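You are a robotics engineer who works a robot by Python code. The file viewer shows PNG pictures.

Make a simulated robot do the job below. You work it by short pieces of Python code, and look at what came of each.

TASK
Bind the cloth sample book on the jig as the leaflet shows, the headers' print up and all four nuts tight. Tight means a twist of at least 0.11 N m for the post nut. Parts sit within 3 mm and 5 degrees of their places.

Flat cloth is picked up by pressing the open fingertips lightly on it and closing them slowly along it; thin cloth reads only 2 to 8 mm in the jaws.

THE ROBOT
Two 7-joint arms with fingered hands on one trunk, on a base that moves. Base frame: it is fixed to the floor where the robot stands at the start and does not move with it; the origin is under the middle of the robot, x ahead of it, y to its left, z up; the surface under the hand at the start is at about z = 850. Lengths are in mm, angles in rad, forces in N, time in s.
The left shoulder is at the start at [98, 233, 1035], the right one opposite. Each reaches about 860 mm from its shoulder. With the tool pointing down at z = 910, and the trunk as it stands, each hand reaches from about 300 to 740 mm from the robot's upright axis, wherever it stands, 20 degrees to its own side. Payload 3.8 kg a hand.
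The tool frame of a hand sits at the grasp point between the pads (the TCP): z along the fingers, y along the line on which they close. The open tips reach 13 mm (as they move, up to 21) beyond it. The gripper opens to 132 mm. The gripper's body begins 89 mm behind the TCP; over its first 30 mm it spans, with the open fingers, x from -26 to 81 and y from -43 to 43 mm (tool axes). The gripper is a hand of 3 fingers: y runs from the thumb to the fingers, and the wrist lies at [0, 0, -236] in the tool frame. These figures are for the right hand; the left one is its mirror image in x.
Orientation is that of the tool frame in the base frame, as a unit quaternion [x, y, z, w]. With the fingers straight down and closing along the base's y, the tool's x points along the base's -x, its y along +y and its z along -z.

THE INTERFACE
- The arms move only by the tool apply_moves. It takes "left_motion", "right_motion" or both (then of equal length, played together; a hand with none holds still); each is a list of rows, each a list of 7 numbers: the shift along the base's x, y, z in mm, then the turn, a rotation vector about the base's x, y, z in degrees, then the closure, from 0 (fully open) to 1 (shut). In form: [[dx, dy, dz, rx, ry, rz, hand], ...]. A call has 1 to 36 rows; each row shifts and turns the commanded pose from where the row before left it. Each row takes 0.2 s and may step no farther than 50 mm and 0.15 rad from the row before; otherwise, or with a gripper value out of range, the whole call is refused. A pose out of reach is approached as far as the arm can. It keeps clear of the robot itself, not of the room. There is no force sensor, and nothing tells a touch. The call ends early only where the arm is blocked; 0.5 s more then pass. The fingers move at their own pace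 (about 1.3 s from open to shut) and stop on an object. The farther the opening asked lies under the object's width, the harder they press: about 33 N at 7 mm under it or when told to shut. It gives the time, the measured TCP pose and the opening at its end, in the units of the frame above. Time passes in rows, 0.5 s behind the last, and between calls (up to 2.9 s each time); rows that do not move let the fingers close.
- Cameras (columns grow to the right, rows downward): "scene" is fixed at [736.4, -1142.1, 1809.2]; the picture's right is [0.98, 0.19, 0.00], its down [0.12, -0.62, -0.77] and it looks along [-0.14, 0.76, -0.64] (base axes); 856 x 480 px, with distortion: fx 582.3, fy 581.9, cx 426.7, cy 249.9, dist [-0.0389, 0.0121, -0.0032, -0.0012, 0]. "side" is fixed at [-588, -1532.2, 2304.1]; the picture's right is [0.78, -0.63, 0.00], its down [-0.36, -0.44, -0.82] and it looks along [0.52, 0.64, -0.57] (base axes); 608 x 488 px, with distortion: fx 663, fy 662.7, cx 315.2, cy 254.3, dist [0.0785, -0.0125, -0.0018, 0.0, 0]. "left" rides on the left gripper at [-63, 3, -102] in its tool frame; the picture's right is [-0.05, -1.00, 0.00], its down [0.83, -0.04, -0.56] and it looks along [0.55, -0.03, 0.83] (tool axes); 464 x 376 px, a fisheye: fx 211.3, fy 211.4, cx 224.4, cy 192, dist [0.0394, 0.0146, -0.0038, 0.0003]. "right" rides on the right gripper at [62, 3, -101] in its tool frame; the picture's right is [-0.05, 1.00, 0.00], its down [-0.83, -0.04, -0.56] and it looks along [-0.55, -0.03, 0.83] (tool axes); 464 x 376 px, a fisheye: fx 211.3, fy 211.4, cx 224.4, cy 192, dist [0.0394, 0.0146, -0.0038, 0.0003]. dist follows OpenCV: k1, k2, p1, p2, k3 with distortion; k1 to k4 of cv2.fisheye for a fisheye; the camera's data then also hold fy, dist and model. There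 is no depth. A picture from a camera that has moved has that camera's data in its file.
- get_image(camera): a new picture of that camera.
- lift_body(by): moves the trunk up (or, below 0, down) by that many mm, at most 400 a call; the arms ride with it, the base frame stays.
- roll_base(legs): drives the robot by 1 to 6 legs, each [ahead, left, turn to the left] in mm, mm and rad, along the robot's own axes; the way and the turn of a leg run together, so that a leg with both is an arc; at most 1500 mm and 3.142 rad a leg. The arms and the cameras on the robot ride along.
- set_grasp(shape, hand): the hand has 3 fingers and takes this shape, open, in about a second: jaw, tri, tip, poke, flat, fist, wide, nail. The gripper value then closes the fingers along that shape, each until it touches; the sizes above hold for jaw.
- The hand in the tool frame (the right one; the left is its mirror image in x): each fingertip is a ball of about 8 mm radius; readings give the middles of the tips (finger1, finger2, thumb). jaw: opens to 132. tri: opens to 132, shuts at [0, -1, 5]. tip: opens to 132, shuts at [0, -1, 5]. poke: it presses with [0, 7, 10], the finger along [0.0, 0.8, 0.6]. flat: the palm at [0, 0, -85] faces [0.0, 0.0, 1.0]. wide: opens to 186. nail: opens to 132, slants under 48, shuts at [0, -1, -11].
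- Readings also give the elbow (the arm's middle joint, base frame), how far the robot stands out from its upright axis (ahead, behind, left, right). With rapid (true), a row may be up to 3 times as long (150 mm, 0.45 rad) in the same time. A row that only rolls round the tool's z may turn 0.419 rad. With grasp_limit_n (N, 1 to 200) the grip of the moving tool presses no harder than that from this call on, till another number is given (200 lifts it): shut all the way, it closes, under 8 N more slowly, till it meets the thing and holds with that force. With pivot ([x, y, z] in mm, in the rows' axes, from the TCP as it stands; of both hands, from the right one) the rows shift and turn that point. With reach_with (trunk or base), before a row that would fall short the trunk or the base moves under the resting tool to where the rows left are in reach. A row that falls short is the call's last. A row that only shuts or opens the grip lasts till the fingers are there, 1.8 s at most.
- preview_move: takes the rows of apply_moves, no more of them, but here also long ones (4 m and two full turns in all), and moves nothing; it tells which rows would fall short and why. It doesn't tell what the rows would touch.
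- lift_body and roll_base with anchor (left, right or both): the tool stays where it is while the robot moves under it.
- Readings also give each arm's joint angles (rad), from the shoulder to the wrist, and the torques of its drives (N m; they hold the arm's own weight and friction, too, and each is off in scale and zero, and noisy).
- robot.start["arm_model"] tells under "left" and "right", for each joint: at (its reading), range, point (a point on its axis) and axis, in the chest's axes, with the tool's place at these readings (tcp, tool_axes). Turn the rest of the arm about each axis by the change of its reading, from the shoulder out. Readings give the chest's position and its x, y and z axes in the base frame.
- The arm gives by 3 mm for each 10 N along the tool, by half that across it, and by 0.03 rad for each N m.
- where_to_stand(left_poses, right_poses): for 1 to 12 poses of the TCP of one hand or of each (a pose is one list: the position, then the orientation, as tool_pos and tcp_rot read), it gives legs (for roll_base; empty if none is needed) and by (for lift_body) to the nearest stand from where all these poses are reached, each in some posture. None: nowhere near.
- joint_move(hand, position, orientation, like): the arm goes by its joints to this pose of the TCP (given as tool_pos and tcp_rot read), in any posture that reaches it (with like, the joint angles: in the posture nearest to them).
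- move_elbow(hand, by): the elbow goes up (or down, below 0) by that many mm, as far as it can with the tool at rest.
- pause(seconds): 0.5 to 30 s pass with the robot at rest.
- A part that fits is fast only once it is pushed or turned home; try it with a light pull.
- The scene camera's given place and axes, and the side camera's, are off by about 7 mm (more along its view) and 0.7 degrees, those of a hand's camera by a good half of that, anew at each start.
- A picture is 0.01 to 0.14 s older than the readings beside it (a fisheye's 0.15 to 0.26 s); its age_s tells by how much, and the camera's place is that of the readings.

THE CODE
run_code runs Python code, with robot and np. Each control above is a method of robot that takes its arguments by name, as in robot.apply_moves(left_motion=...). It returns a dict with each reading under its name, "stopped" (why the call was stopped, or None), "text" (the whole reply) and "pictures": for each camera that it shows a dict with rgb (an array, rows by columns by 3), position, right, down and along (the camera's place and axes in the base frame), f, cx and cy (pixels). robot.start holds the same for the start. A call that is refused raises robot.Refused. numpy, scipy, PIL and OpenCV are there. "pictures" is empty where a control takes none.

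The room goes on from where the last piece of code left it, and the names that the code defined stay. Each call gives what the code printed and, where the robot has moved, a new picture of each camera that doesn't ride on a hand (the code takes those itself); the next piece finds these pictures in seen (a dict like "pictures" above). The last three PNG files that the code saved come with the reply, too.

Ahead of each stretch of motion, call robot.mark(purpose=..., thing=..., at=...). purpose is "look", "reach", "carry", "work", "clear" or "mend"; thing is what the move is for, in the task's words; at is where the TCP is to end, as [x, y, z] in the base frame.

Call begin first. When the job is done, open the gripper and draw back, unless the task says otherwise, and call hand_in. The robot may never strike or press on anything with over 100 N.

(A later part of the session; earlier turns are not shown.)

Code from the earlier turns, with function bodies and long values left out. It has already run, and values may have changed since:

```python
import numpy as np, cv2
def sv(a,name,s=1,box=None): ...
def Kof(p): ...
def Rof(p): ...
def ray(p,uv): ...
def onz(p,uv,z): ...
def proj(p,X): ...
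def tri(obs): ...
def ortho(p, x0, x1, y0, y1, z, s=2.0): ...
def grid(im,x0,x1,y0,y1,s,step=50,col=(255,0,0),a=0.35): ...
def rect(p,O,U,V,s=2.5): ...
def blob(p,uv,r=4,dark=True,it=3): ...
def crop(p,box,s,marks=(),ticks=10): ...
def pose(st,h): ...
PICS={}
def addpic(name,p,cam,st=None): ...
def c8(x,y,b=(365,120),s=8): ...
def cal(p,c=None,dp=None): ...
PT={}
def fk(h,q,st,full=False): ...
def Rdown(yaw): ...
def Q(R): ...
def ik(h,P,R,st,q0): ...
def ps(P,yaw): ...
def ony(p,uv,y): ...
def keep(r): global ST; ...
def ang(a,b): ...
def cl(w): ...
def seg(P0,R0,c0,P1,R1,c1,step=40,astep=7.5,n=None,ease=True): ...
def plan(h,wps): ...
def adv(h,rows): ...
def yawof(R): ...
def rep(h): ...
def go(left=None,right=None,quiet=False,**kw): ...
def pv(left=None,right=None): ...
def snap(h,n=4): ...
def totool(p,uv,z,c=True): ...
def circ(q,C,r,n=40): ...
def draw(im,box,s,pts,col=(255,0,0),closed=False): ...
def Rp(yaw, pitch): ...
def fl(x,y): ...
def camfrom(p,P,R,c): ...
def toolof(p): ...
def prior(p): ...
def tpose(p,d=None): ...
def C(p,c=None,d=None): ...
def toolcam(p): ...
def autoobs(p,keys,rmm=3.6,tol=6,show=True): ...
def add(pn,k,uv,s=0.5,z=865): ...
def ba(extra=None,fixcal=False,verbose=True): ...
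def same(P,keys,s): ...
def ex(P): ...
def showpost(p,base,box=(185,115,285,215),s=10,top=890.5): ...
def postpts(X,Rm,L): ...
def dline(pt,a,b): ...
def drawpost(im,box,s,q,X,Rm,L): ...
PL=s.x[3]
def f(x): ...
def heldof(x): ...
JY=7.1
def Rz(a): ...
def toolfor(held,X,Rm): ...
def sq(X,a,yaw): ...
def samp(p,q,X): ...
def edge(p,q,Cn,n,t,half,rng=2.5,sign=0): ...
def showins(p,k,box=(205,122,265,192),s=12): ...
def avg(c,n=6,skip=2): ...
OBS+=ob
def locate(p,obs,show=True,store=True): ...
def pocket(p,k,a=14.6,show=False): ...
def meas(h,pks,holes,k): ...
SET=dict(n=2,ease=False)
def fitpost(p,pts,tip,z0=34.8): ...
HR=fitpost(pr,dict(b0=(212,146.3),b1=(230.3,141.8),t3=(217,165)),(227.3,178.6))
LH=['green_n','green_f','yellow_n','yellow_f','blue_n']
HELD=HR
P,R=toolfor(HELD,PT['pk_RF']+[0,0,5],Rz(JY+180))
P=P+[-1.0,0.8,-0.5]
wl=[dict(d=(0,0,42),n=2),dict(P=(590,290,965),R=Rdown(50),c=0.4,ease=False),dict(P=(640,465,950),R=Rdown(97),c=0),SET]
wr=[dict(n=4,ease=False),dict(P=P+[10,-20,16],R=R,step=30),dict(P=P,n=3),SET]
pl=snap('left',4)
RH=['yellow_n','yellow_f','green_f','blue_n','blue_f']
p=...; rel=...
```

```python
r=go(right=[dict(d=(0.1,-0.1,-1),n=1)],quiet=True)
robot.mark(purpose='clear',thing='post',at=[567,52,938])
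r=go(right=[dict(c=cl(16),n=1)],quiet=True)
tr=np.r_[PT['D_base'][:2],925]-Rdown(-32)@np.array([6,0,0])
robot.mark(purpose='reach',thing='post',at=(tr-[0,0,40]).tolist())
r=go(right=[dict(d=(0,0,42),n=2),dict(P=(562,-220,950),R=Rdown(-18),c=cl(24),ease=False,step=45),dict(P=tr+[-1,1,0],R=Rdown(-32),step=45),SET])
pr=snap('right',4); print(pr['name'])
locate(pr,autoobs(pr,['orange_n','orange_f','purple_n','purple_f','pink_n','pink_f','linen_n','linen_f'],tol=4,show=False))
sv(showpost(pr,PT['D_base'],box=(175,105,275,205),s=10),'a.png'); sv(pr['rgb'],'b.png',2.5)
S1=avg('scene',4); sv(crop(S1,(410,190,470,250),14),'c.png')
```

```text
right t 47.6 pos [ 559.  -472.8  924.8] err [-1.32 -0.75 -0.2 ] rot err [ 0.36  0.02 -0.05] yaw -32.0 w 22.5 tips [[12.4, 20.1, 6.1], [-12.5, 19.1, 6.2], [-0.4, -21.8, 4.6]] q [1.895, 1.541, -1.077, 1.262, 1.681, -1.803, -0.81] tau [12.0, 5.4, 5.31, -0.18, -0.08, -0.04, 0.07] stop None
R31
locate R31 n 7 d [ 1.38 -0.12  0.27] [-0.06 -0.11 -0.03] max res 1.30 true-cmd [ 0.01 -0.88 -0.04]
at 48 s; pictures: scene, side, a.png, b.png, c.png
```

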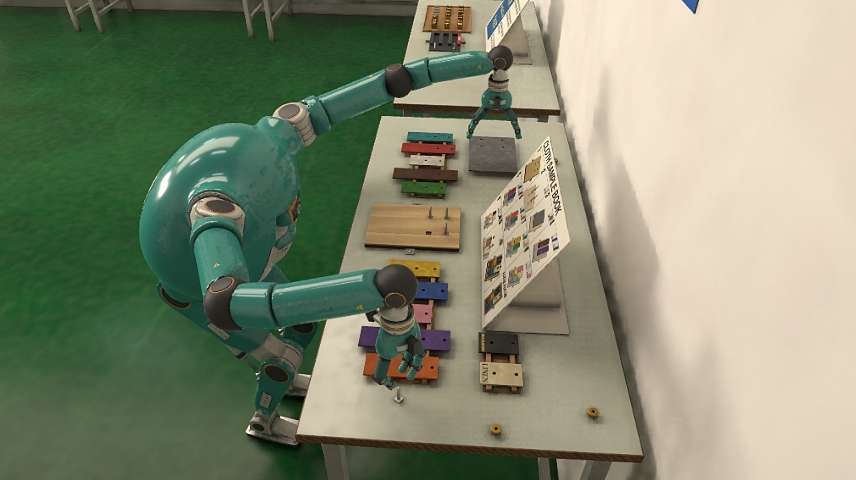

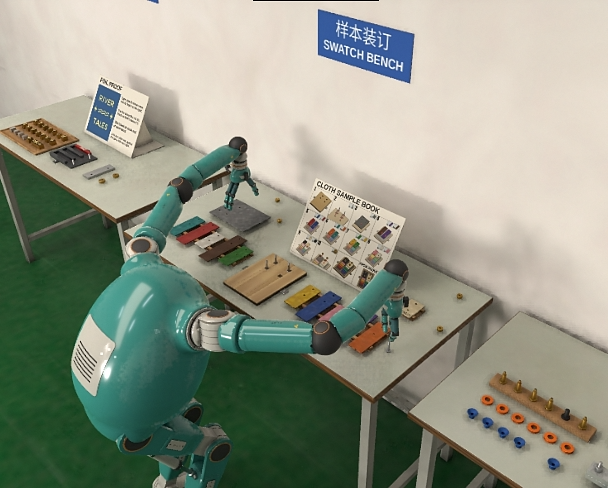

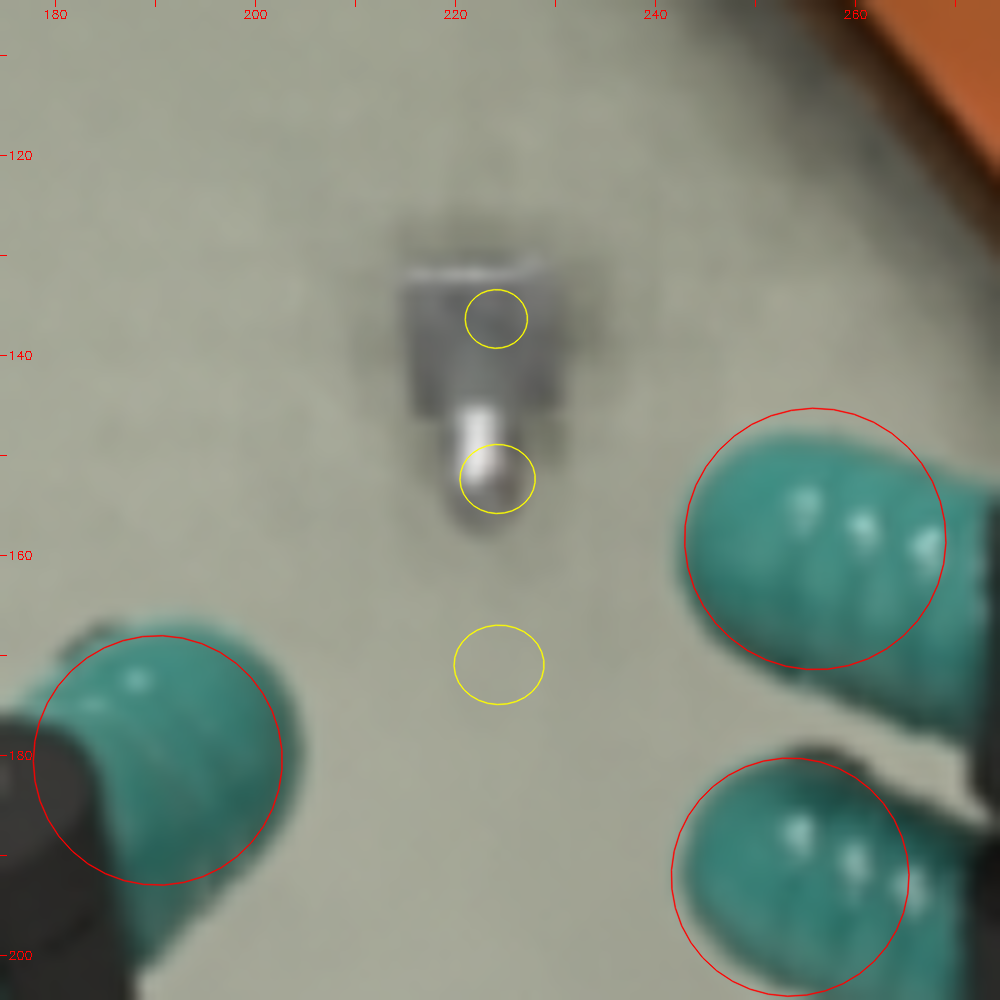

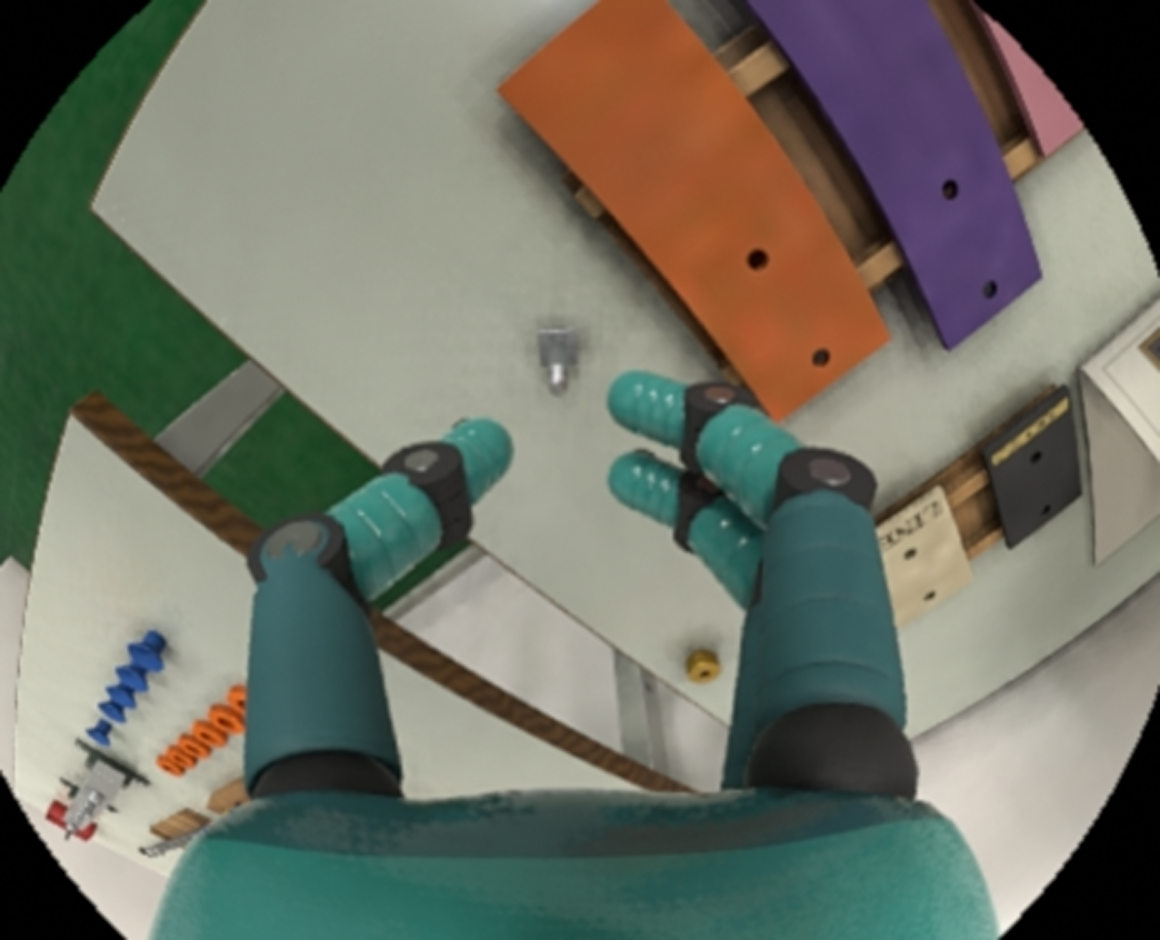

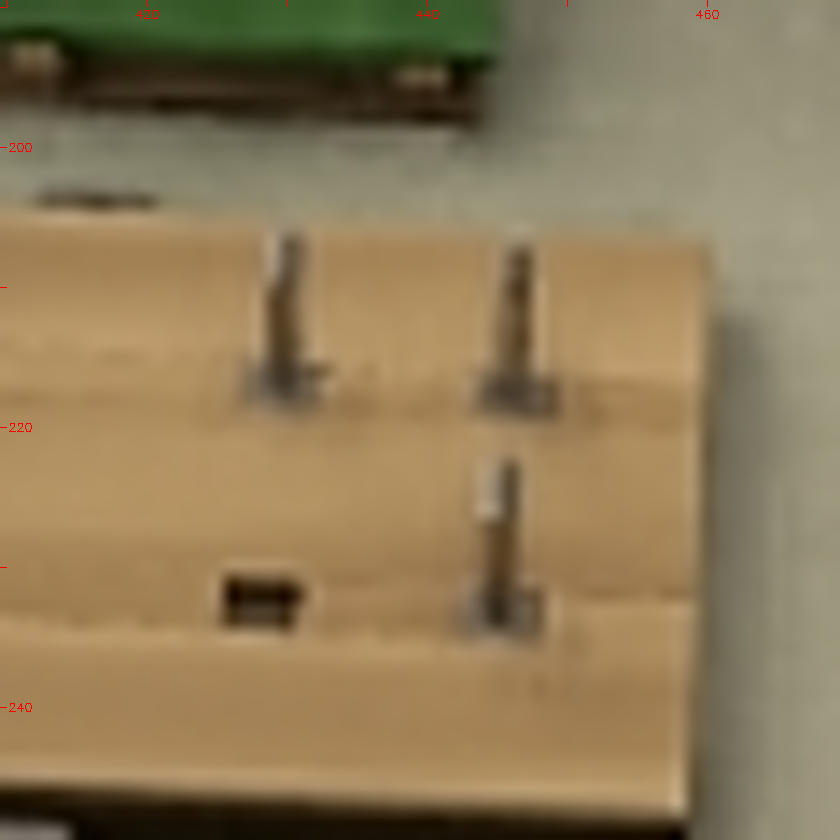

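```python
add('R31','D_base',(222.9,138.7),0.3); add('R31','nut1',c8(703,668,(0,0),2.5),0.8)
OBS+=autoobs(pr,['black_n','black_f'],tol=3,show=True)
pl=PICS['L28']
for k,v in dict(bd_c=(485,131),bd_d=(704,147),bd_b=(717,13)).items():
    uv,_=blob(pl,c8(*v,(0,0),2.5),6.5); print(k,uv); add('L28',k,uv,0.3)
OBS+=autoobs(pl,['red_n','red_f','teal_f','white_n','brown_f'],tol=3,show=True)
add('L28','nut3',c8(1009,366,(0,0),2.5),0.8); add('L28','nut4',c8(735,576,(0,0),2.5),0.8)
for k,v in dict(bd_NL=(400,506),bd_NR=(737,521)).items(): add('L28',k,c8(*v,(0,0),2.5),0.5,867)
add('L17','bd_NL',c8(738,308,(0,0),2.5),0.6); add('L17','bd_FL',c8(136,49,(0,0),2.5),0.6,867); add('L23','bd_NL',c8(124,197,(0,0),2.5),0.7)
add('S0','bd_FL',c8(833,128),0.7); add('S0','bd_NL',c8(829,401),0.7); add('S0','bd_FR',c8(1193,146),0.7,867)
ba(ex,verbose=8)
for k in ['D_base','bd_a','bd_b','bd_c','bd_d','bd_NL','bd_NR','bd_FL','bd_FR','nut1','nut2','nut3','nut4','black_n','black_f','linen_n','linen_f','pk_LN','pk_RF','brown_n']: print(k,PT[k])
P,R=tpose(pr); ZT=PT['A_base'][2]-3
d=np.r_[PT['D_base'][:2],ZT+35]-R@np.array([5.8,0.2,0])-P; print(d)
r=go(right=[dict(d=d*[1,1,0.3],n=2,c=cl(13),ease=False),dict(d=d*[0,0,0.7],n=3),SET])
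pr=snap('right',4); locate(pr,autoobs(pr,['orange_n','orange_f','purple_n','purple_f','linen_n','linen_f'],tol=3,show=False))
P,R=tpose(pr); print('in tool',R.T@(np.r_[PT['D_base'][:2],P[2]-5]-P),P[2]-ZT)
sv(showpost(pr,PT['D_base'],box=(175,115,275,215),s=8),'a.png')
```

```text
black_n [414.6 182.4] -> [414.03 182.35] rad mm 2.66
black_f [418.6 203.4] -> [418.11 203.4 ] rad mm 2.44
bd_c [194.13  52.31]
bd_d [281.23  58.32]
bd_b [286.67   4.67]
red_n [56.9 95.8] -> [55.91 96.07] rad mm 3.42
red_f [92.9 90.3] -> [91.83 90.74] rad mm 3.59
teal_f [75.9 10.8] -> [75.   10.38] rad mm 3.85
white_n [ 52.6 163.6] -> [ 51.69 163.84] rad mm 2.85
brown_f [130.1 220.5] -> [129.19 220.95] rad mm 2.58
cost 200.3 ext 0.33
scene [-1.12 -2.   -1.96] [-0.26  0.09 -0.44] +- [2.45 1.96 2.42] [0.07 0.09 0.11]
left [-3.33 -0.77  2.28] [-0.38 -0.26 -0.21] +- [0.29 0.36 0.52] [0.08 0.05 0.05]
right [  0.31   1.77 -11.46] [ 0.02  0.01 -0.06] +- [0.3  0.39 0.51] [0.09 0.06 0.05]
L23 n10 rms 0.09 worst bd_NL [-0.15  0.21] true-read [ 0.73  0.44 -0.68] true-cam [-1.87  0.44 -1.59] rot [ 0.03 -0.    0.01]
L25 n5 rms 0.08 worst yellow_f [-0.2   0.02] true-read [ 0.44  0.02 -0.62] true-cam [ 0.11 -1.26 -0.11] rot [ 0.06 -0.01 -0.01]
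L26 n7 rms 0.07 worst green_n [0.16 0.05] true-read [0.97 0.19 0.06] true-cam [ 0.07  0.91 -1.29] rot [ 0.01 -0.01  0.07]
R27 n6 rms 0.07 worst blue_f [0.18 0.06] true-read [-0.75 -0.44 -0.29] true-cam [ 0.69  0.42 -0.63] rot [0.02 0.   0.02]
R29 n5 rms 0.08 worst yellow_f [-0.06 -0.15] true-read [-0.25  0.52  0.18] true-cam [ 0.17 -0.41  0.39] rot [0.01 0.01 0.02]
R30 n5 rms 0.08 worst yellow_n [-0.19  0.03] true-read [0.13 0.51 0.85] true-cam [-0.34 -0.81  0.22] rot [0.   0.02 0.03]
R31 n11 rms 0.19 worst pink_f [-0.45  0.36] true-read [ 0.57 -0.21 -0.2 ] true-cam [ 0.68 -0.19  0.02] rot [-0.03 -0.07 -0.04]
L28 n12 rms 0.12 worst bd_NL [ 0.35 -0.24] true-read [0.55 0.35 1.13] true-cam [ 0.28  0.11 -2.05] rot [ 0.02 -0.01  0.05]
D_base [ 556.34 -471.87  853.93]
bd_a [592.69 574.24 865.64]
bd_b [663.04 583.54 865.64]
bd_c [599.09 529.87 865.64]
bd_d [668.64 538.8  865.64]
bd_NL [578.34 376.56 865.64]
bd_NR [728.74 394.71 865.64]
bd_FL [551.62 589.5  865.64]
bd_FR [699.82 604.08 865.64]
nut1 [ 752.42 -508.81  859.4 ]
nut2 [ 933.45 -435.65  859.44]
nut3 [841.01 498.62 859.37]
nut4 [744.79 356.29 859.46]
black_n [ 721.   -300.56  865.7 ]
black_f [ 765.56 -294.32  865.71]
linen_n [ 734.71 -381.69  865.7 ]
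linen_f [ 779.36 -376.1   865.72]
pk_LN [508.03 117.42 864.23]
pk_RF [561.5   53.43 864.26]
brown_n [493.71 333.43 866.33]
[  1.57  -2.12 -38.65]
right t 49.4 pos [ 561.5 -474.7  884.8] err [-0.4  -0.54 -1.55] rot err [ 0.11 -0.03  0.06] yaw -31.9 w 12.3 tips [[12.2, 14.8, 5.8], [-12.3, 14.4, 5.8], [-0.1, -16.1, 3.7]] q [1.881, 1.555, -1.175, 1.288, 1.712, -1.691, -0.812] tau [11.13, 5.87, 5.88, -0.42, 0.03, -0.04, 0.03] stop None
locate R32 n 6 d [ 1.18 -0.63  0.05] [-0.01 -0.   -0.05] max res 0.16 true-cmd [ 1.25 -1.06 -1.03]
in tool [ 7.55 -0.78  5.  ] 34.37323463516884
at 49 s; pictures: scene, side, a.png
```

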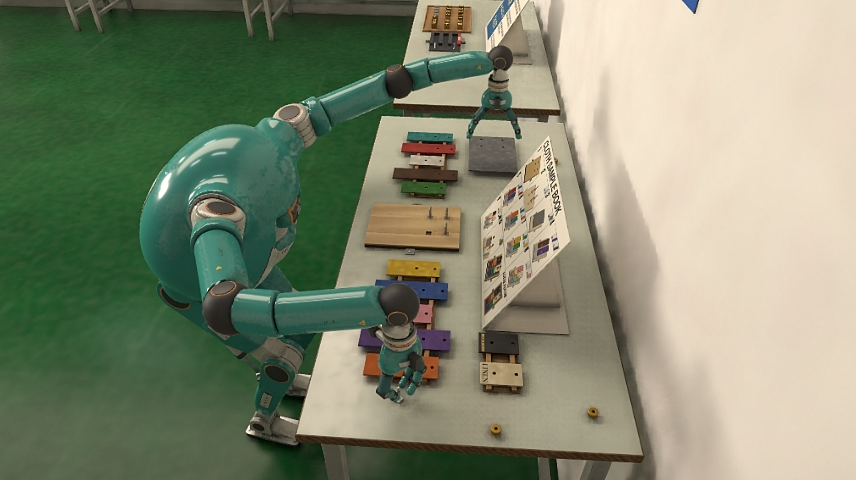

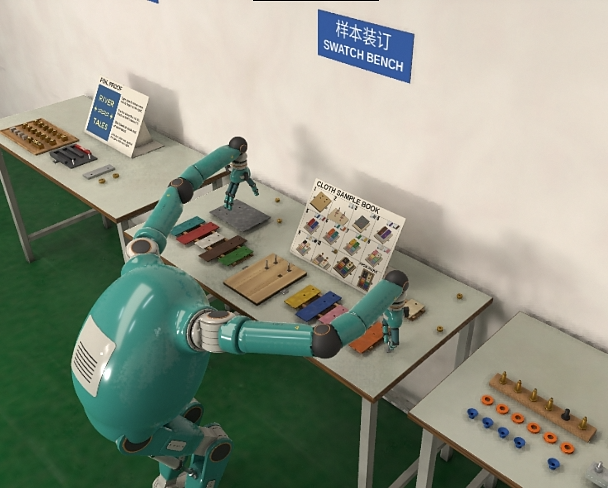

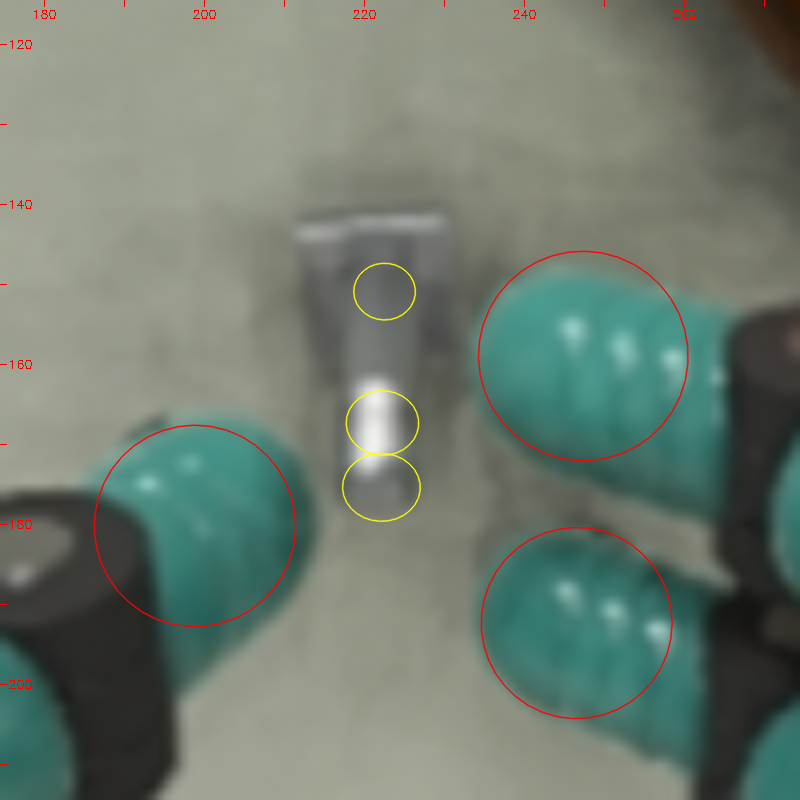

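```python
d=R@np.array([1.85,-1.3,0])*0.75+[0,0,0.5]
r=go(right=[dict(d=d,n=1),SET],quiet=True)
pr=snap('right',3); locate(pr,autoobs(pr,['orange_n','orange_f','purple_n','purple_f','linen_n','linen_f'],tol=3,show=False))
P,R=tpose(pr); it=R.T@(np.r_[PT['D_base'][:2],P[2]-5]-P); zz=P[2]-ZT; print('in tool',it,zz)
if abs(it[0]-5.8)<1.1 and abs(it[1]-0.4)<1.2:
    r=go(right=[dict(c=1.0,n=1),dict(n=3,ease=False)],grasp_limit_n=4)
    pr=snap('right',3); sv(showpost(pr,PT['D_base'],box=(175,115,275,215),s=8),'a.png')
```

```text
locate R33 n 6 d [-0.4  -1.09 -0.09] [-0.01 -0.02 -0.08] max res 0.28 true-cmd [ 0.29 -0.61 -0.47]
in tool [5.11 0.32 5.  ] 35.436722717145926
right t 51.4 pos [ 560.3 -474.4  886.5] err [ 0.1  -0.15 -0.35] rot err [ 0.11 -0.03  0.06] yaw -31.9 w 0.1 tips [[11.9, 7.0, 5.5], [-12.0, 3.1, 4.6], [0.2, -8.3, 3.2]] q [1.88, 1.562, -1.173, 1.3, 1.714, -1.691, -0.806] tau [11.22, 5.48, 5.82, -0.61, 0.01, -0.07, 0.04] stop None
at 51 s; pictures: scene, side, a.png
```

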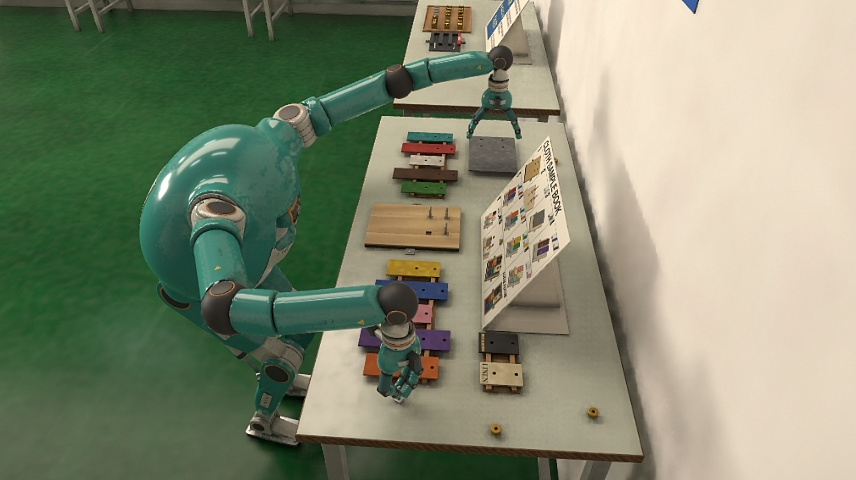

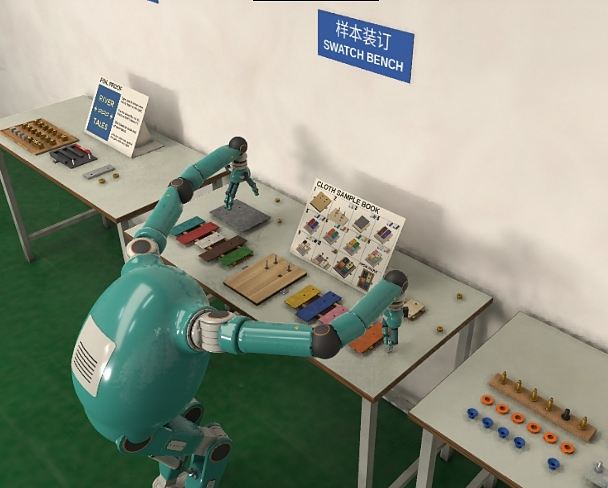

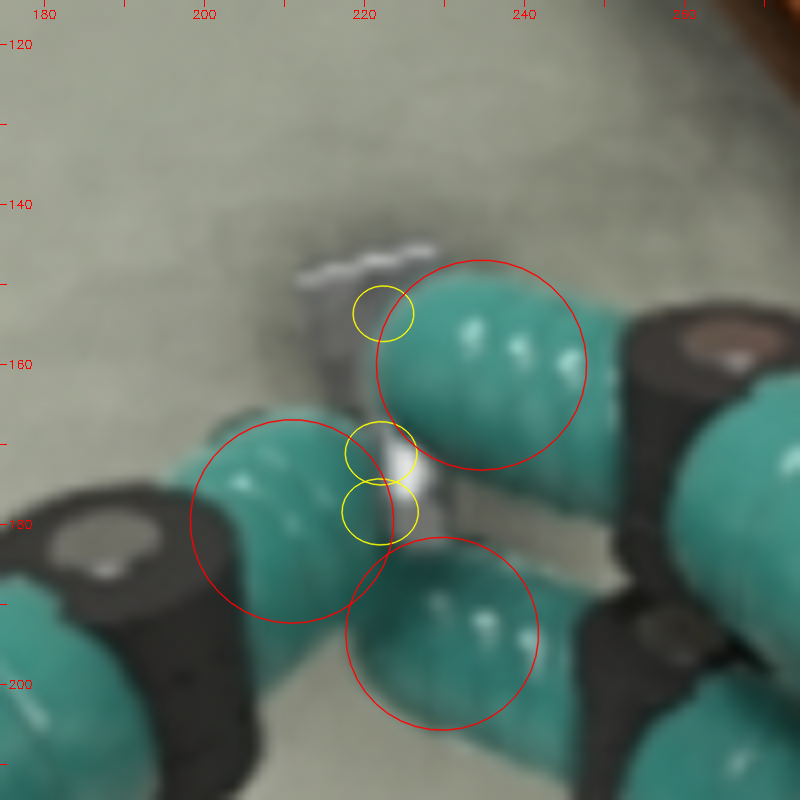

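```python
robot.mark(purpose='carry',thing='post',at=[522,46,896])
r=go(right=[dict(d=(0,0,12),n=2),dict(d=(0,5,30),n=1),dict(P=(540,-220,940),R=Rdown(-16),ease=False),dict(P=(527,-28,925),R=Rdown(-4)),SET])
pr=snap('right',6); print(pr['name'])
sv(crop(pr,(195,125,255,195),12,ticks=5),'a.png'); sv(pr['rgb'],'b.png',2.5)
```

```text
right t 55.1 pos [527.4 -29.1 922.7] err [ 0.4 -1.1 -2.3] rot err [-0.11  0.   -0.24] yaw -4.2 w 0.1 tips [[11.9, 7.0, 5.5], [-12.0, 3.1, 4.6], [0.2, -8.3, 3.2]] q [2.192, 0.77, -1.159, 1.515, 1.73, -1.787, -0.236] tau [15.98, 4.02, 6.25, -0.41, -0.01, 0.03, 0.06] stop None
R35
at 55 s; pictures: scene, side, a.png, b.png
```

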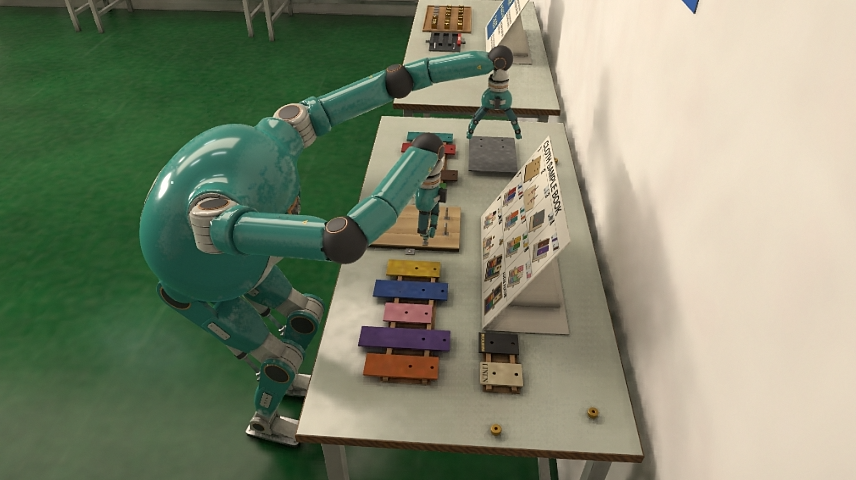

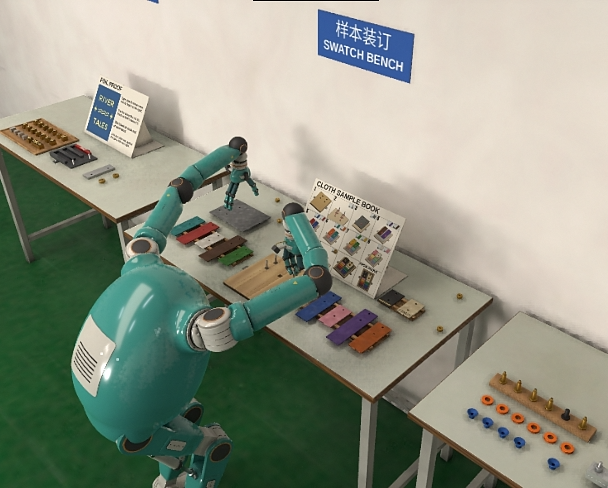

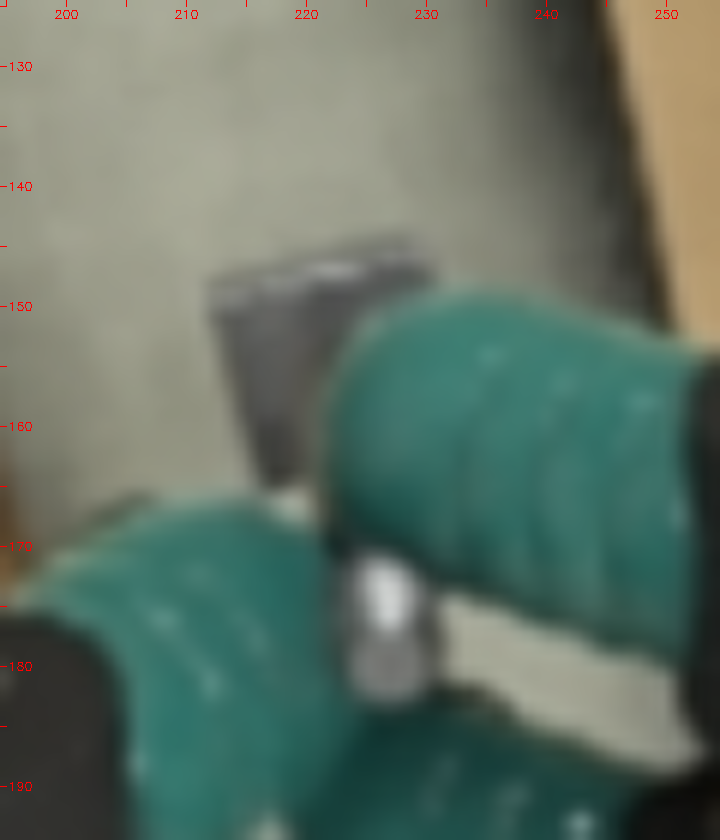

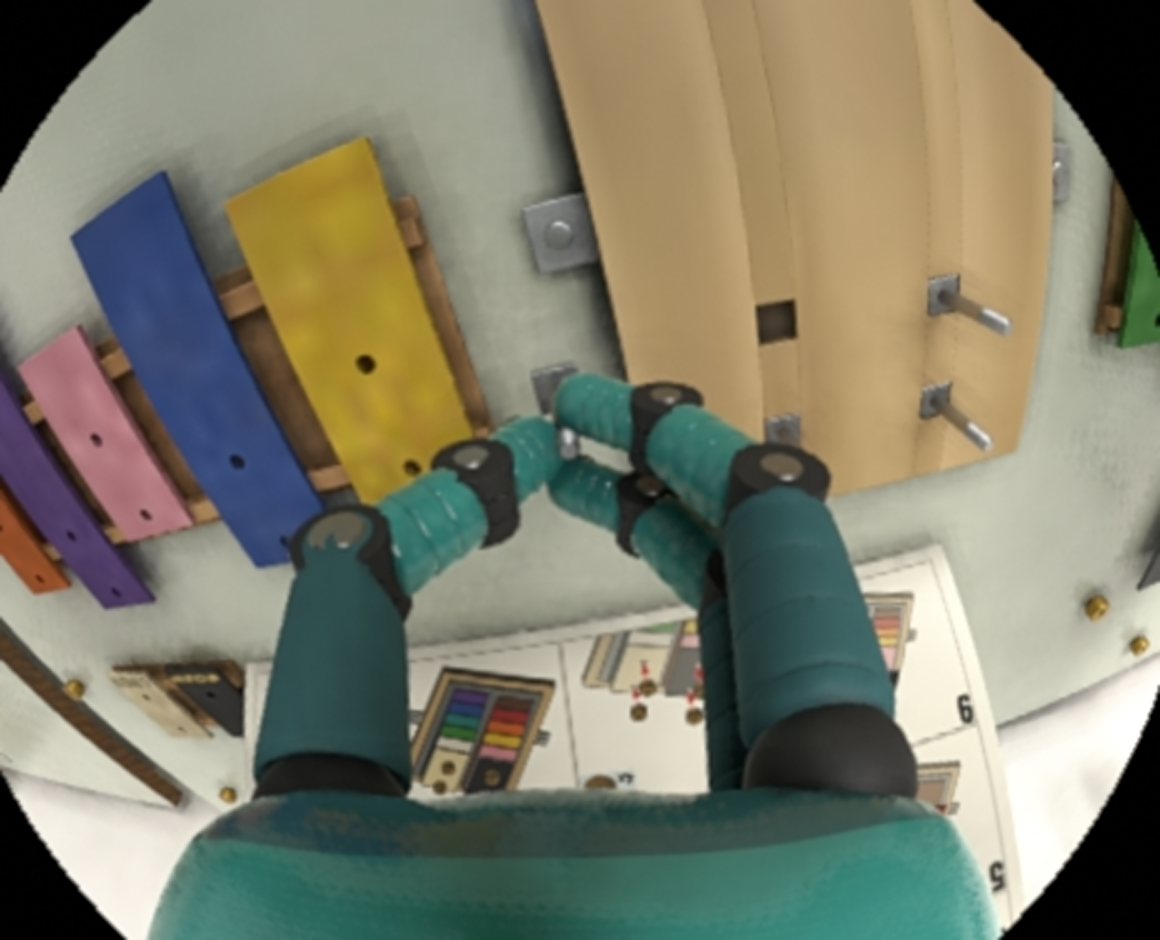

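```python
locate(pr,pocket(pr,'pk_RN')+autoobs(pr,['yellow_n','blue_n','pink_n','pink_f','purple_n','purple_f'],tol=3,show=False))
HELD=fitpost(pr,dict(b0=(211.6,147.7),b1=(229.8,143.5),t3=(216.5,165.9)),(226.8,180),z0=35.1)
P,R=toolfor(HELD,PT['pk_RN']+[0,0,3.5],Rz(JY+180)); print(P,yawof(R),R[:,2])
P=P+[-0.8,0.1,0.3]
r=go(right=[dict(P=P+[0,-10,9],R=Rz(0.3)@R,step=30),dict(P=P,n=2),SET])
RH=['yellow_n','yellow_f','green_f','blue_n','blue_f','pink_n','pink_f','green_n']
p,rel=meas('right',[],RH,'pk_RN')
sv(showins(p,'pk_RN',box=(195,125,255,195)),'a.png'); sv(p['rgb'],'b.png',2)
```

```text
locate R35 n 7 d [-0.76  0.38  0.51] [-0.02  0.03  0.01] max res 0.96 true-cmd [-0.61 -0.11 -0.66]
post in hand [ 3.56 -0.83 35.1   3.66 -1.33 10.4 ] res [ 0.08  0.17  0.03 -0.1  -0.1  -0.06 -0.   -0.   -0.  ]
[521.07  46.31 902.73] -3.3445218363680005 [-0.02  0.07 -1.  ]
right t 56.9 pos [520.8  45.9 902.7] err [ 0.53 -0.51 -0.33] rot err [-0.14 -0.08 -0.1 ] yaw -3.1 w 0.1 tips [[11.9, 7.0, 5.5], [-12.0, 3.1, 4.6], [0.2, -8.3, 3.2]] q [2.196, 0.604, -1.176, 1.4, 1.712, -1.698, -0.215] tau [16.78, 4.35, 6.02, -0.14, -0.06, 0.09, 0.09] stop None
locate R36 n 6 d [ 0.32 -0.06  0.75] [ 0.07  0.03 -0.01] max res 0.31 true-cmd [ 1.37 -0.37  0.06]
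R36 rel [ 0.62 -0.31  3.86] [   0.14   -0.08 -172.7 ]
at 57 s; pictures: scene, side, a.png, b.png
```

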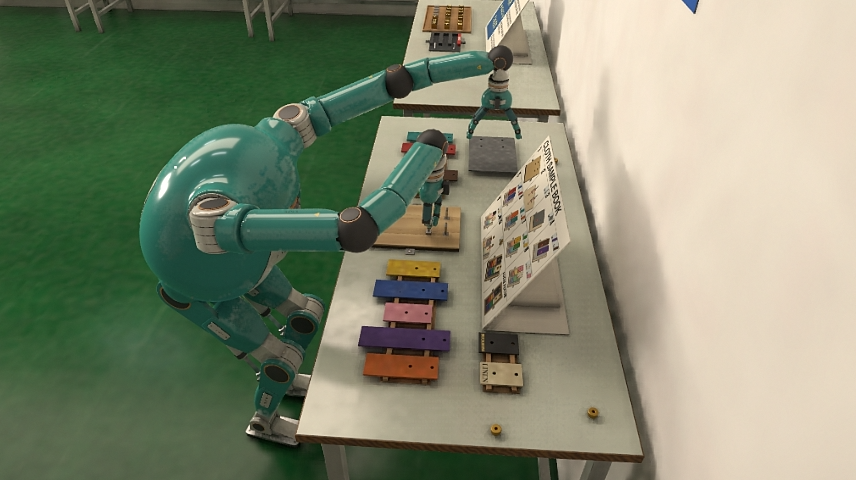

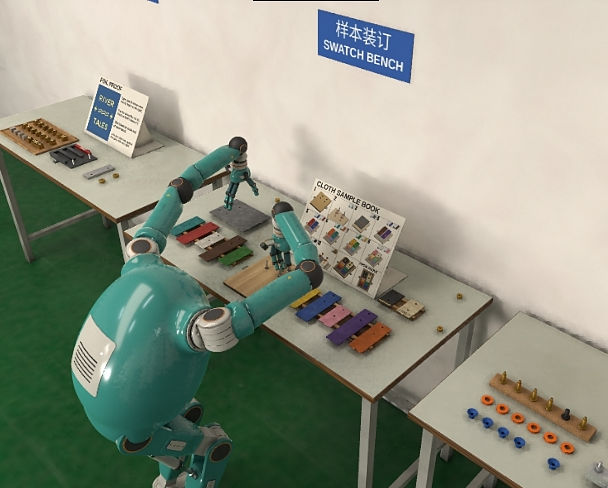

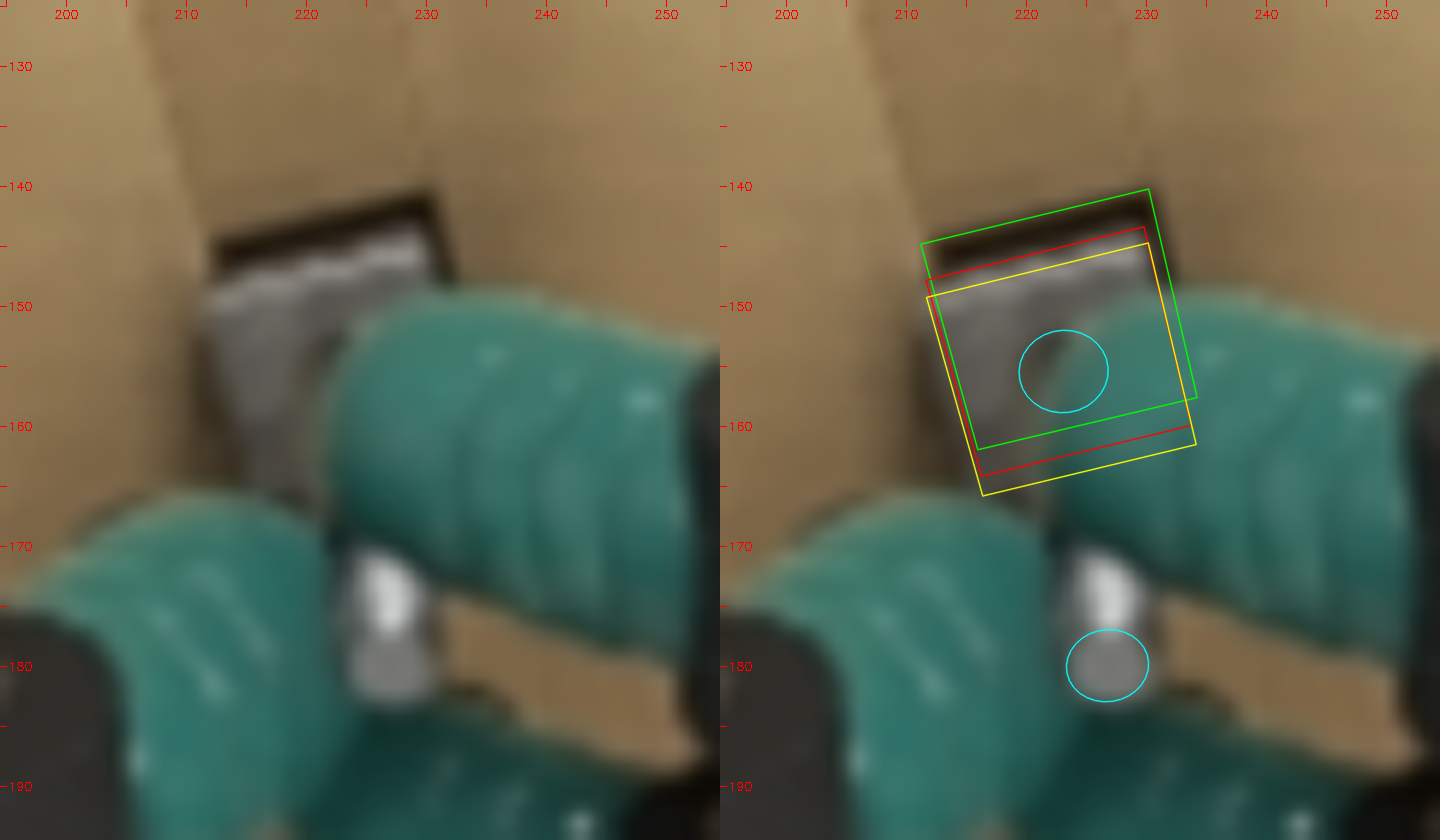

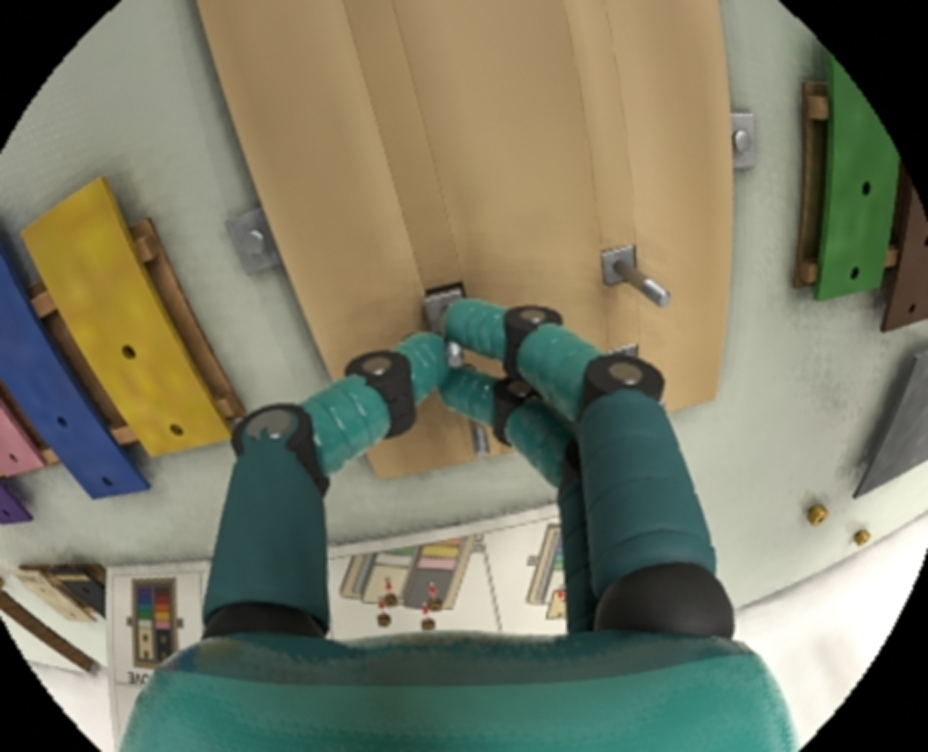

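```python
r=go(right=[dict(d=(-0.5,0.65,-2),n=1),dict(d=(0,0,-4.6),n=3,ease=False),SET])
p,rel=meas('right',[],RH,'pk_RN')
sv(showins(p,'pk_RN',box=(195,125,255,195)),'a.png')
```

```text
right t 58.2 pos [520.3  45.5 895.6] err [ 0.53 -1.56 -0.83] rot err [-0.14 -0.08 -0.1 ] yaw -3.1 w 0.1 tips [[11.9, 7.0, 5.5], [-12.0, 3.1, 4.6], [0.2, -8.3, 3.2]] q [2.183, 0.602, -1.178, 1.408, 1.703, -1.689, -0.209] tau [17.52, 3.35, 6.15, -0.72, 0.05, -0.05, 0.0] stop None
locate R37 n 6 d [-0.45 -0.05  0.65] [0.02 0.   0.04] max res 0.23 true-cmd [ 0.69 -0.46  0.06]
R37 rel [-0.55  0.28 -2.75] [   0.17    0.01 -172.66]
at 58 s; pictures: scene, side, a.png
```

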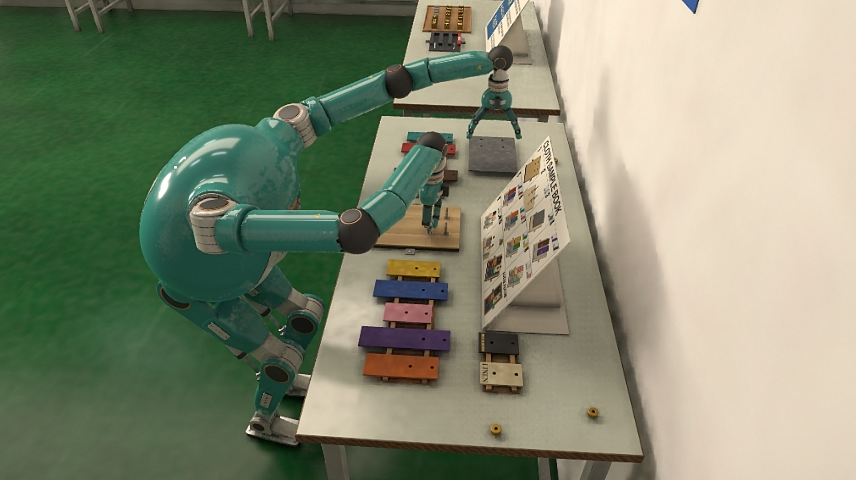

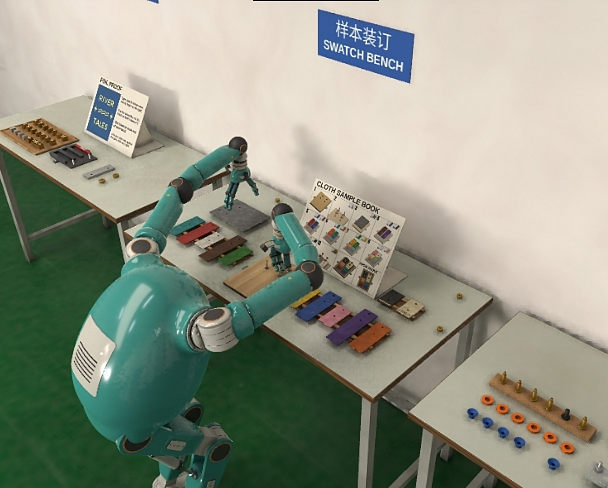

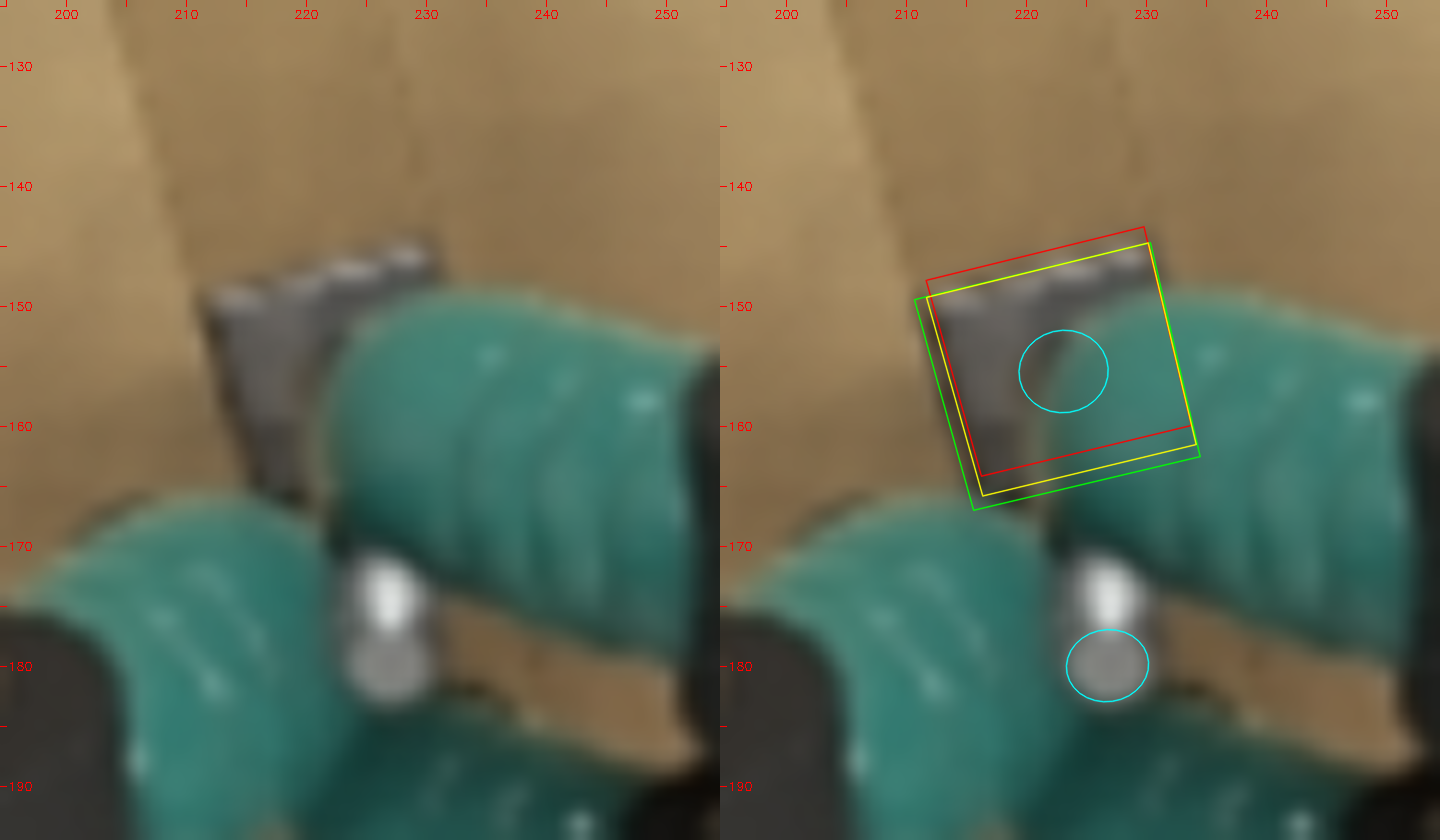

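```python
r=go(right=[dict(d=(0.1,0,-1),n=1)],quiet=True)
robot.mark(purpose='clear',thing='post',at=[515,20,950])
r=go(right=[dict(c=cl(16),n=1)],quiet=True)
r=go(right=[dict(d=(0,0,34),n=2),dict(d=(-5,-22,20),R=Rdown(-12),c=cl(75),n=2),dict(n=3,ease=False)])
pr=snap('right',6); print(pr['name'])
locate(pr,autoobs(pr,['yellow_n','yellow_f','blue_n','blue_f','pink_n','pink_f','green_n','green_f'],tol=3,show=False))
box=(200,90,350,220); im0=crop(pr,box,9); sv(im0,'a.png'); im=im0.copy()
for k in['pk_LN','pk_LF','pk_RN','pk_RF']: drawpost(im,box,9,C(pr),PT[k]-[0,0,3.3],Rz(JY),PL)
sv(im,'b.png'); sv(pr['rgb'],'c.png',2)
```

```text
right t 61.4 pos [516.6  26.3 950.7] err [1.73 1.24 1.27] rot err [-0.02 -0.23  0.07] yaw -11.9 w 74.0 tips [[12.1, 44.6, 4.2], [-11.7, 45.9, 5.1], [0.3, -47.0, 4.1]] q [2.321, 0.642, -1.215, 1.389, 1.794, -1.778, -0.063] tau [16.1, 3.83, 5.77, -1.01, -0.04, 0.0, -0.01] stop None
R38
drop blue_f 5.383219668250273
drop yellow_f 1.734261697747851
locate R38 n 6 d [ 0.08 -0.07 -0.45] [ 0.02  0.01 -0.04] max res 0.20 true-cmd [2.17 0.83 1.51]
at 61 s; pictures: scene, side, a.png, b.png, c.png
```

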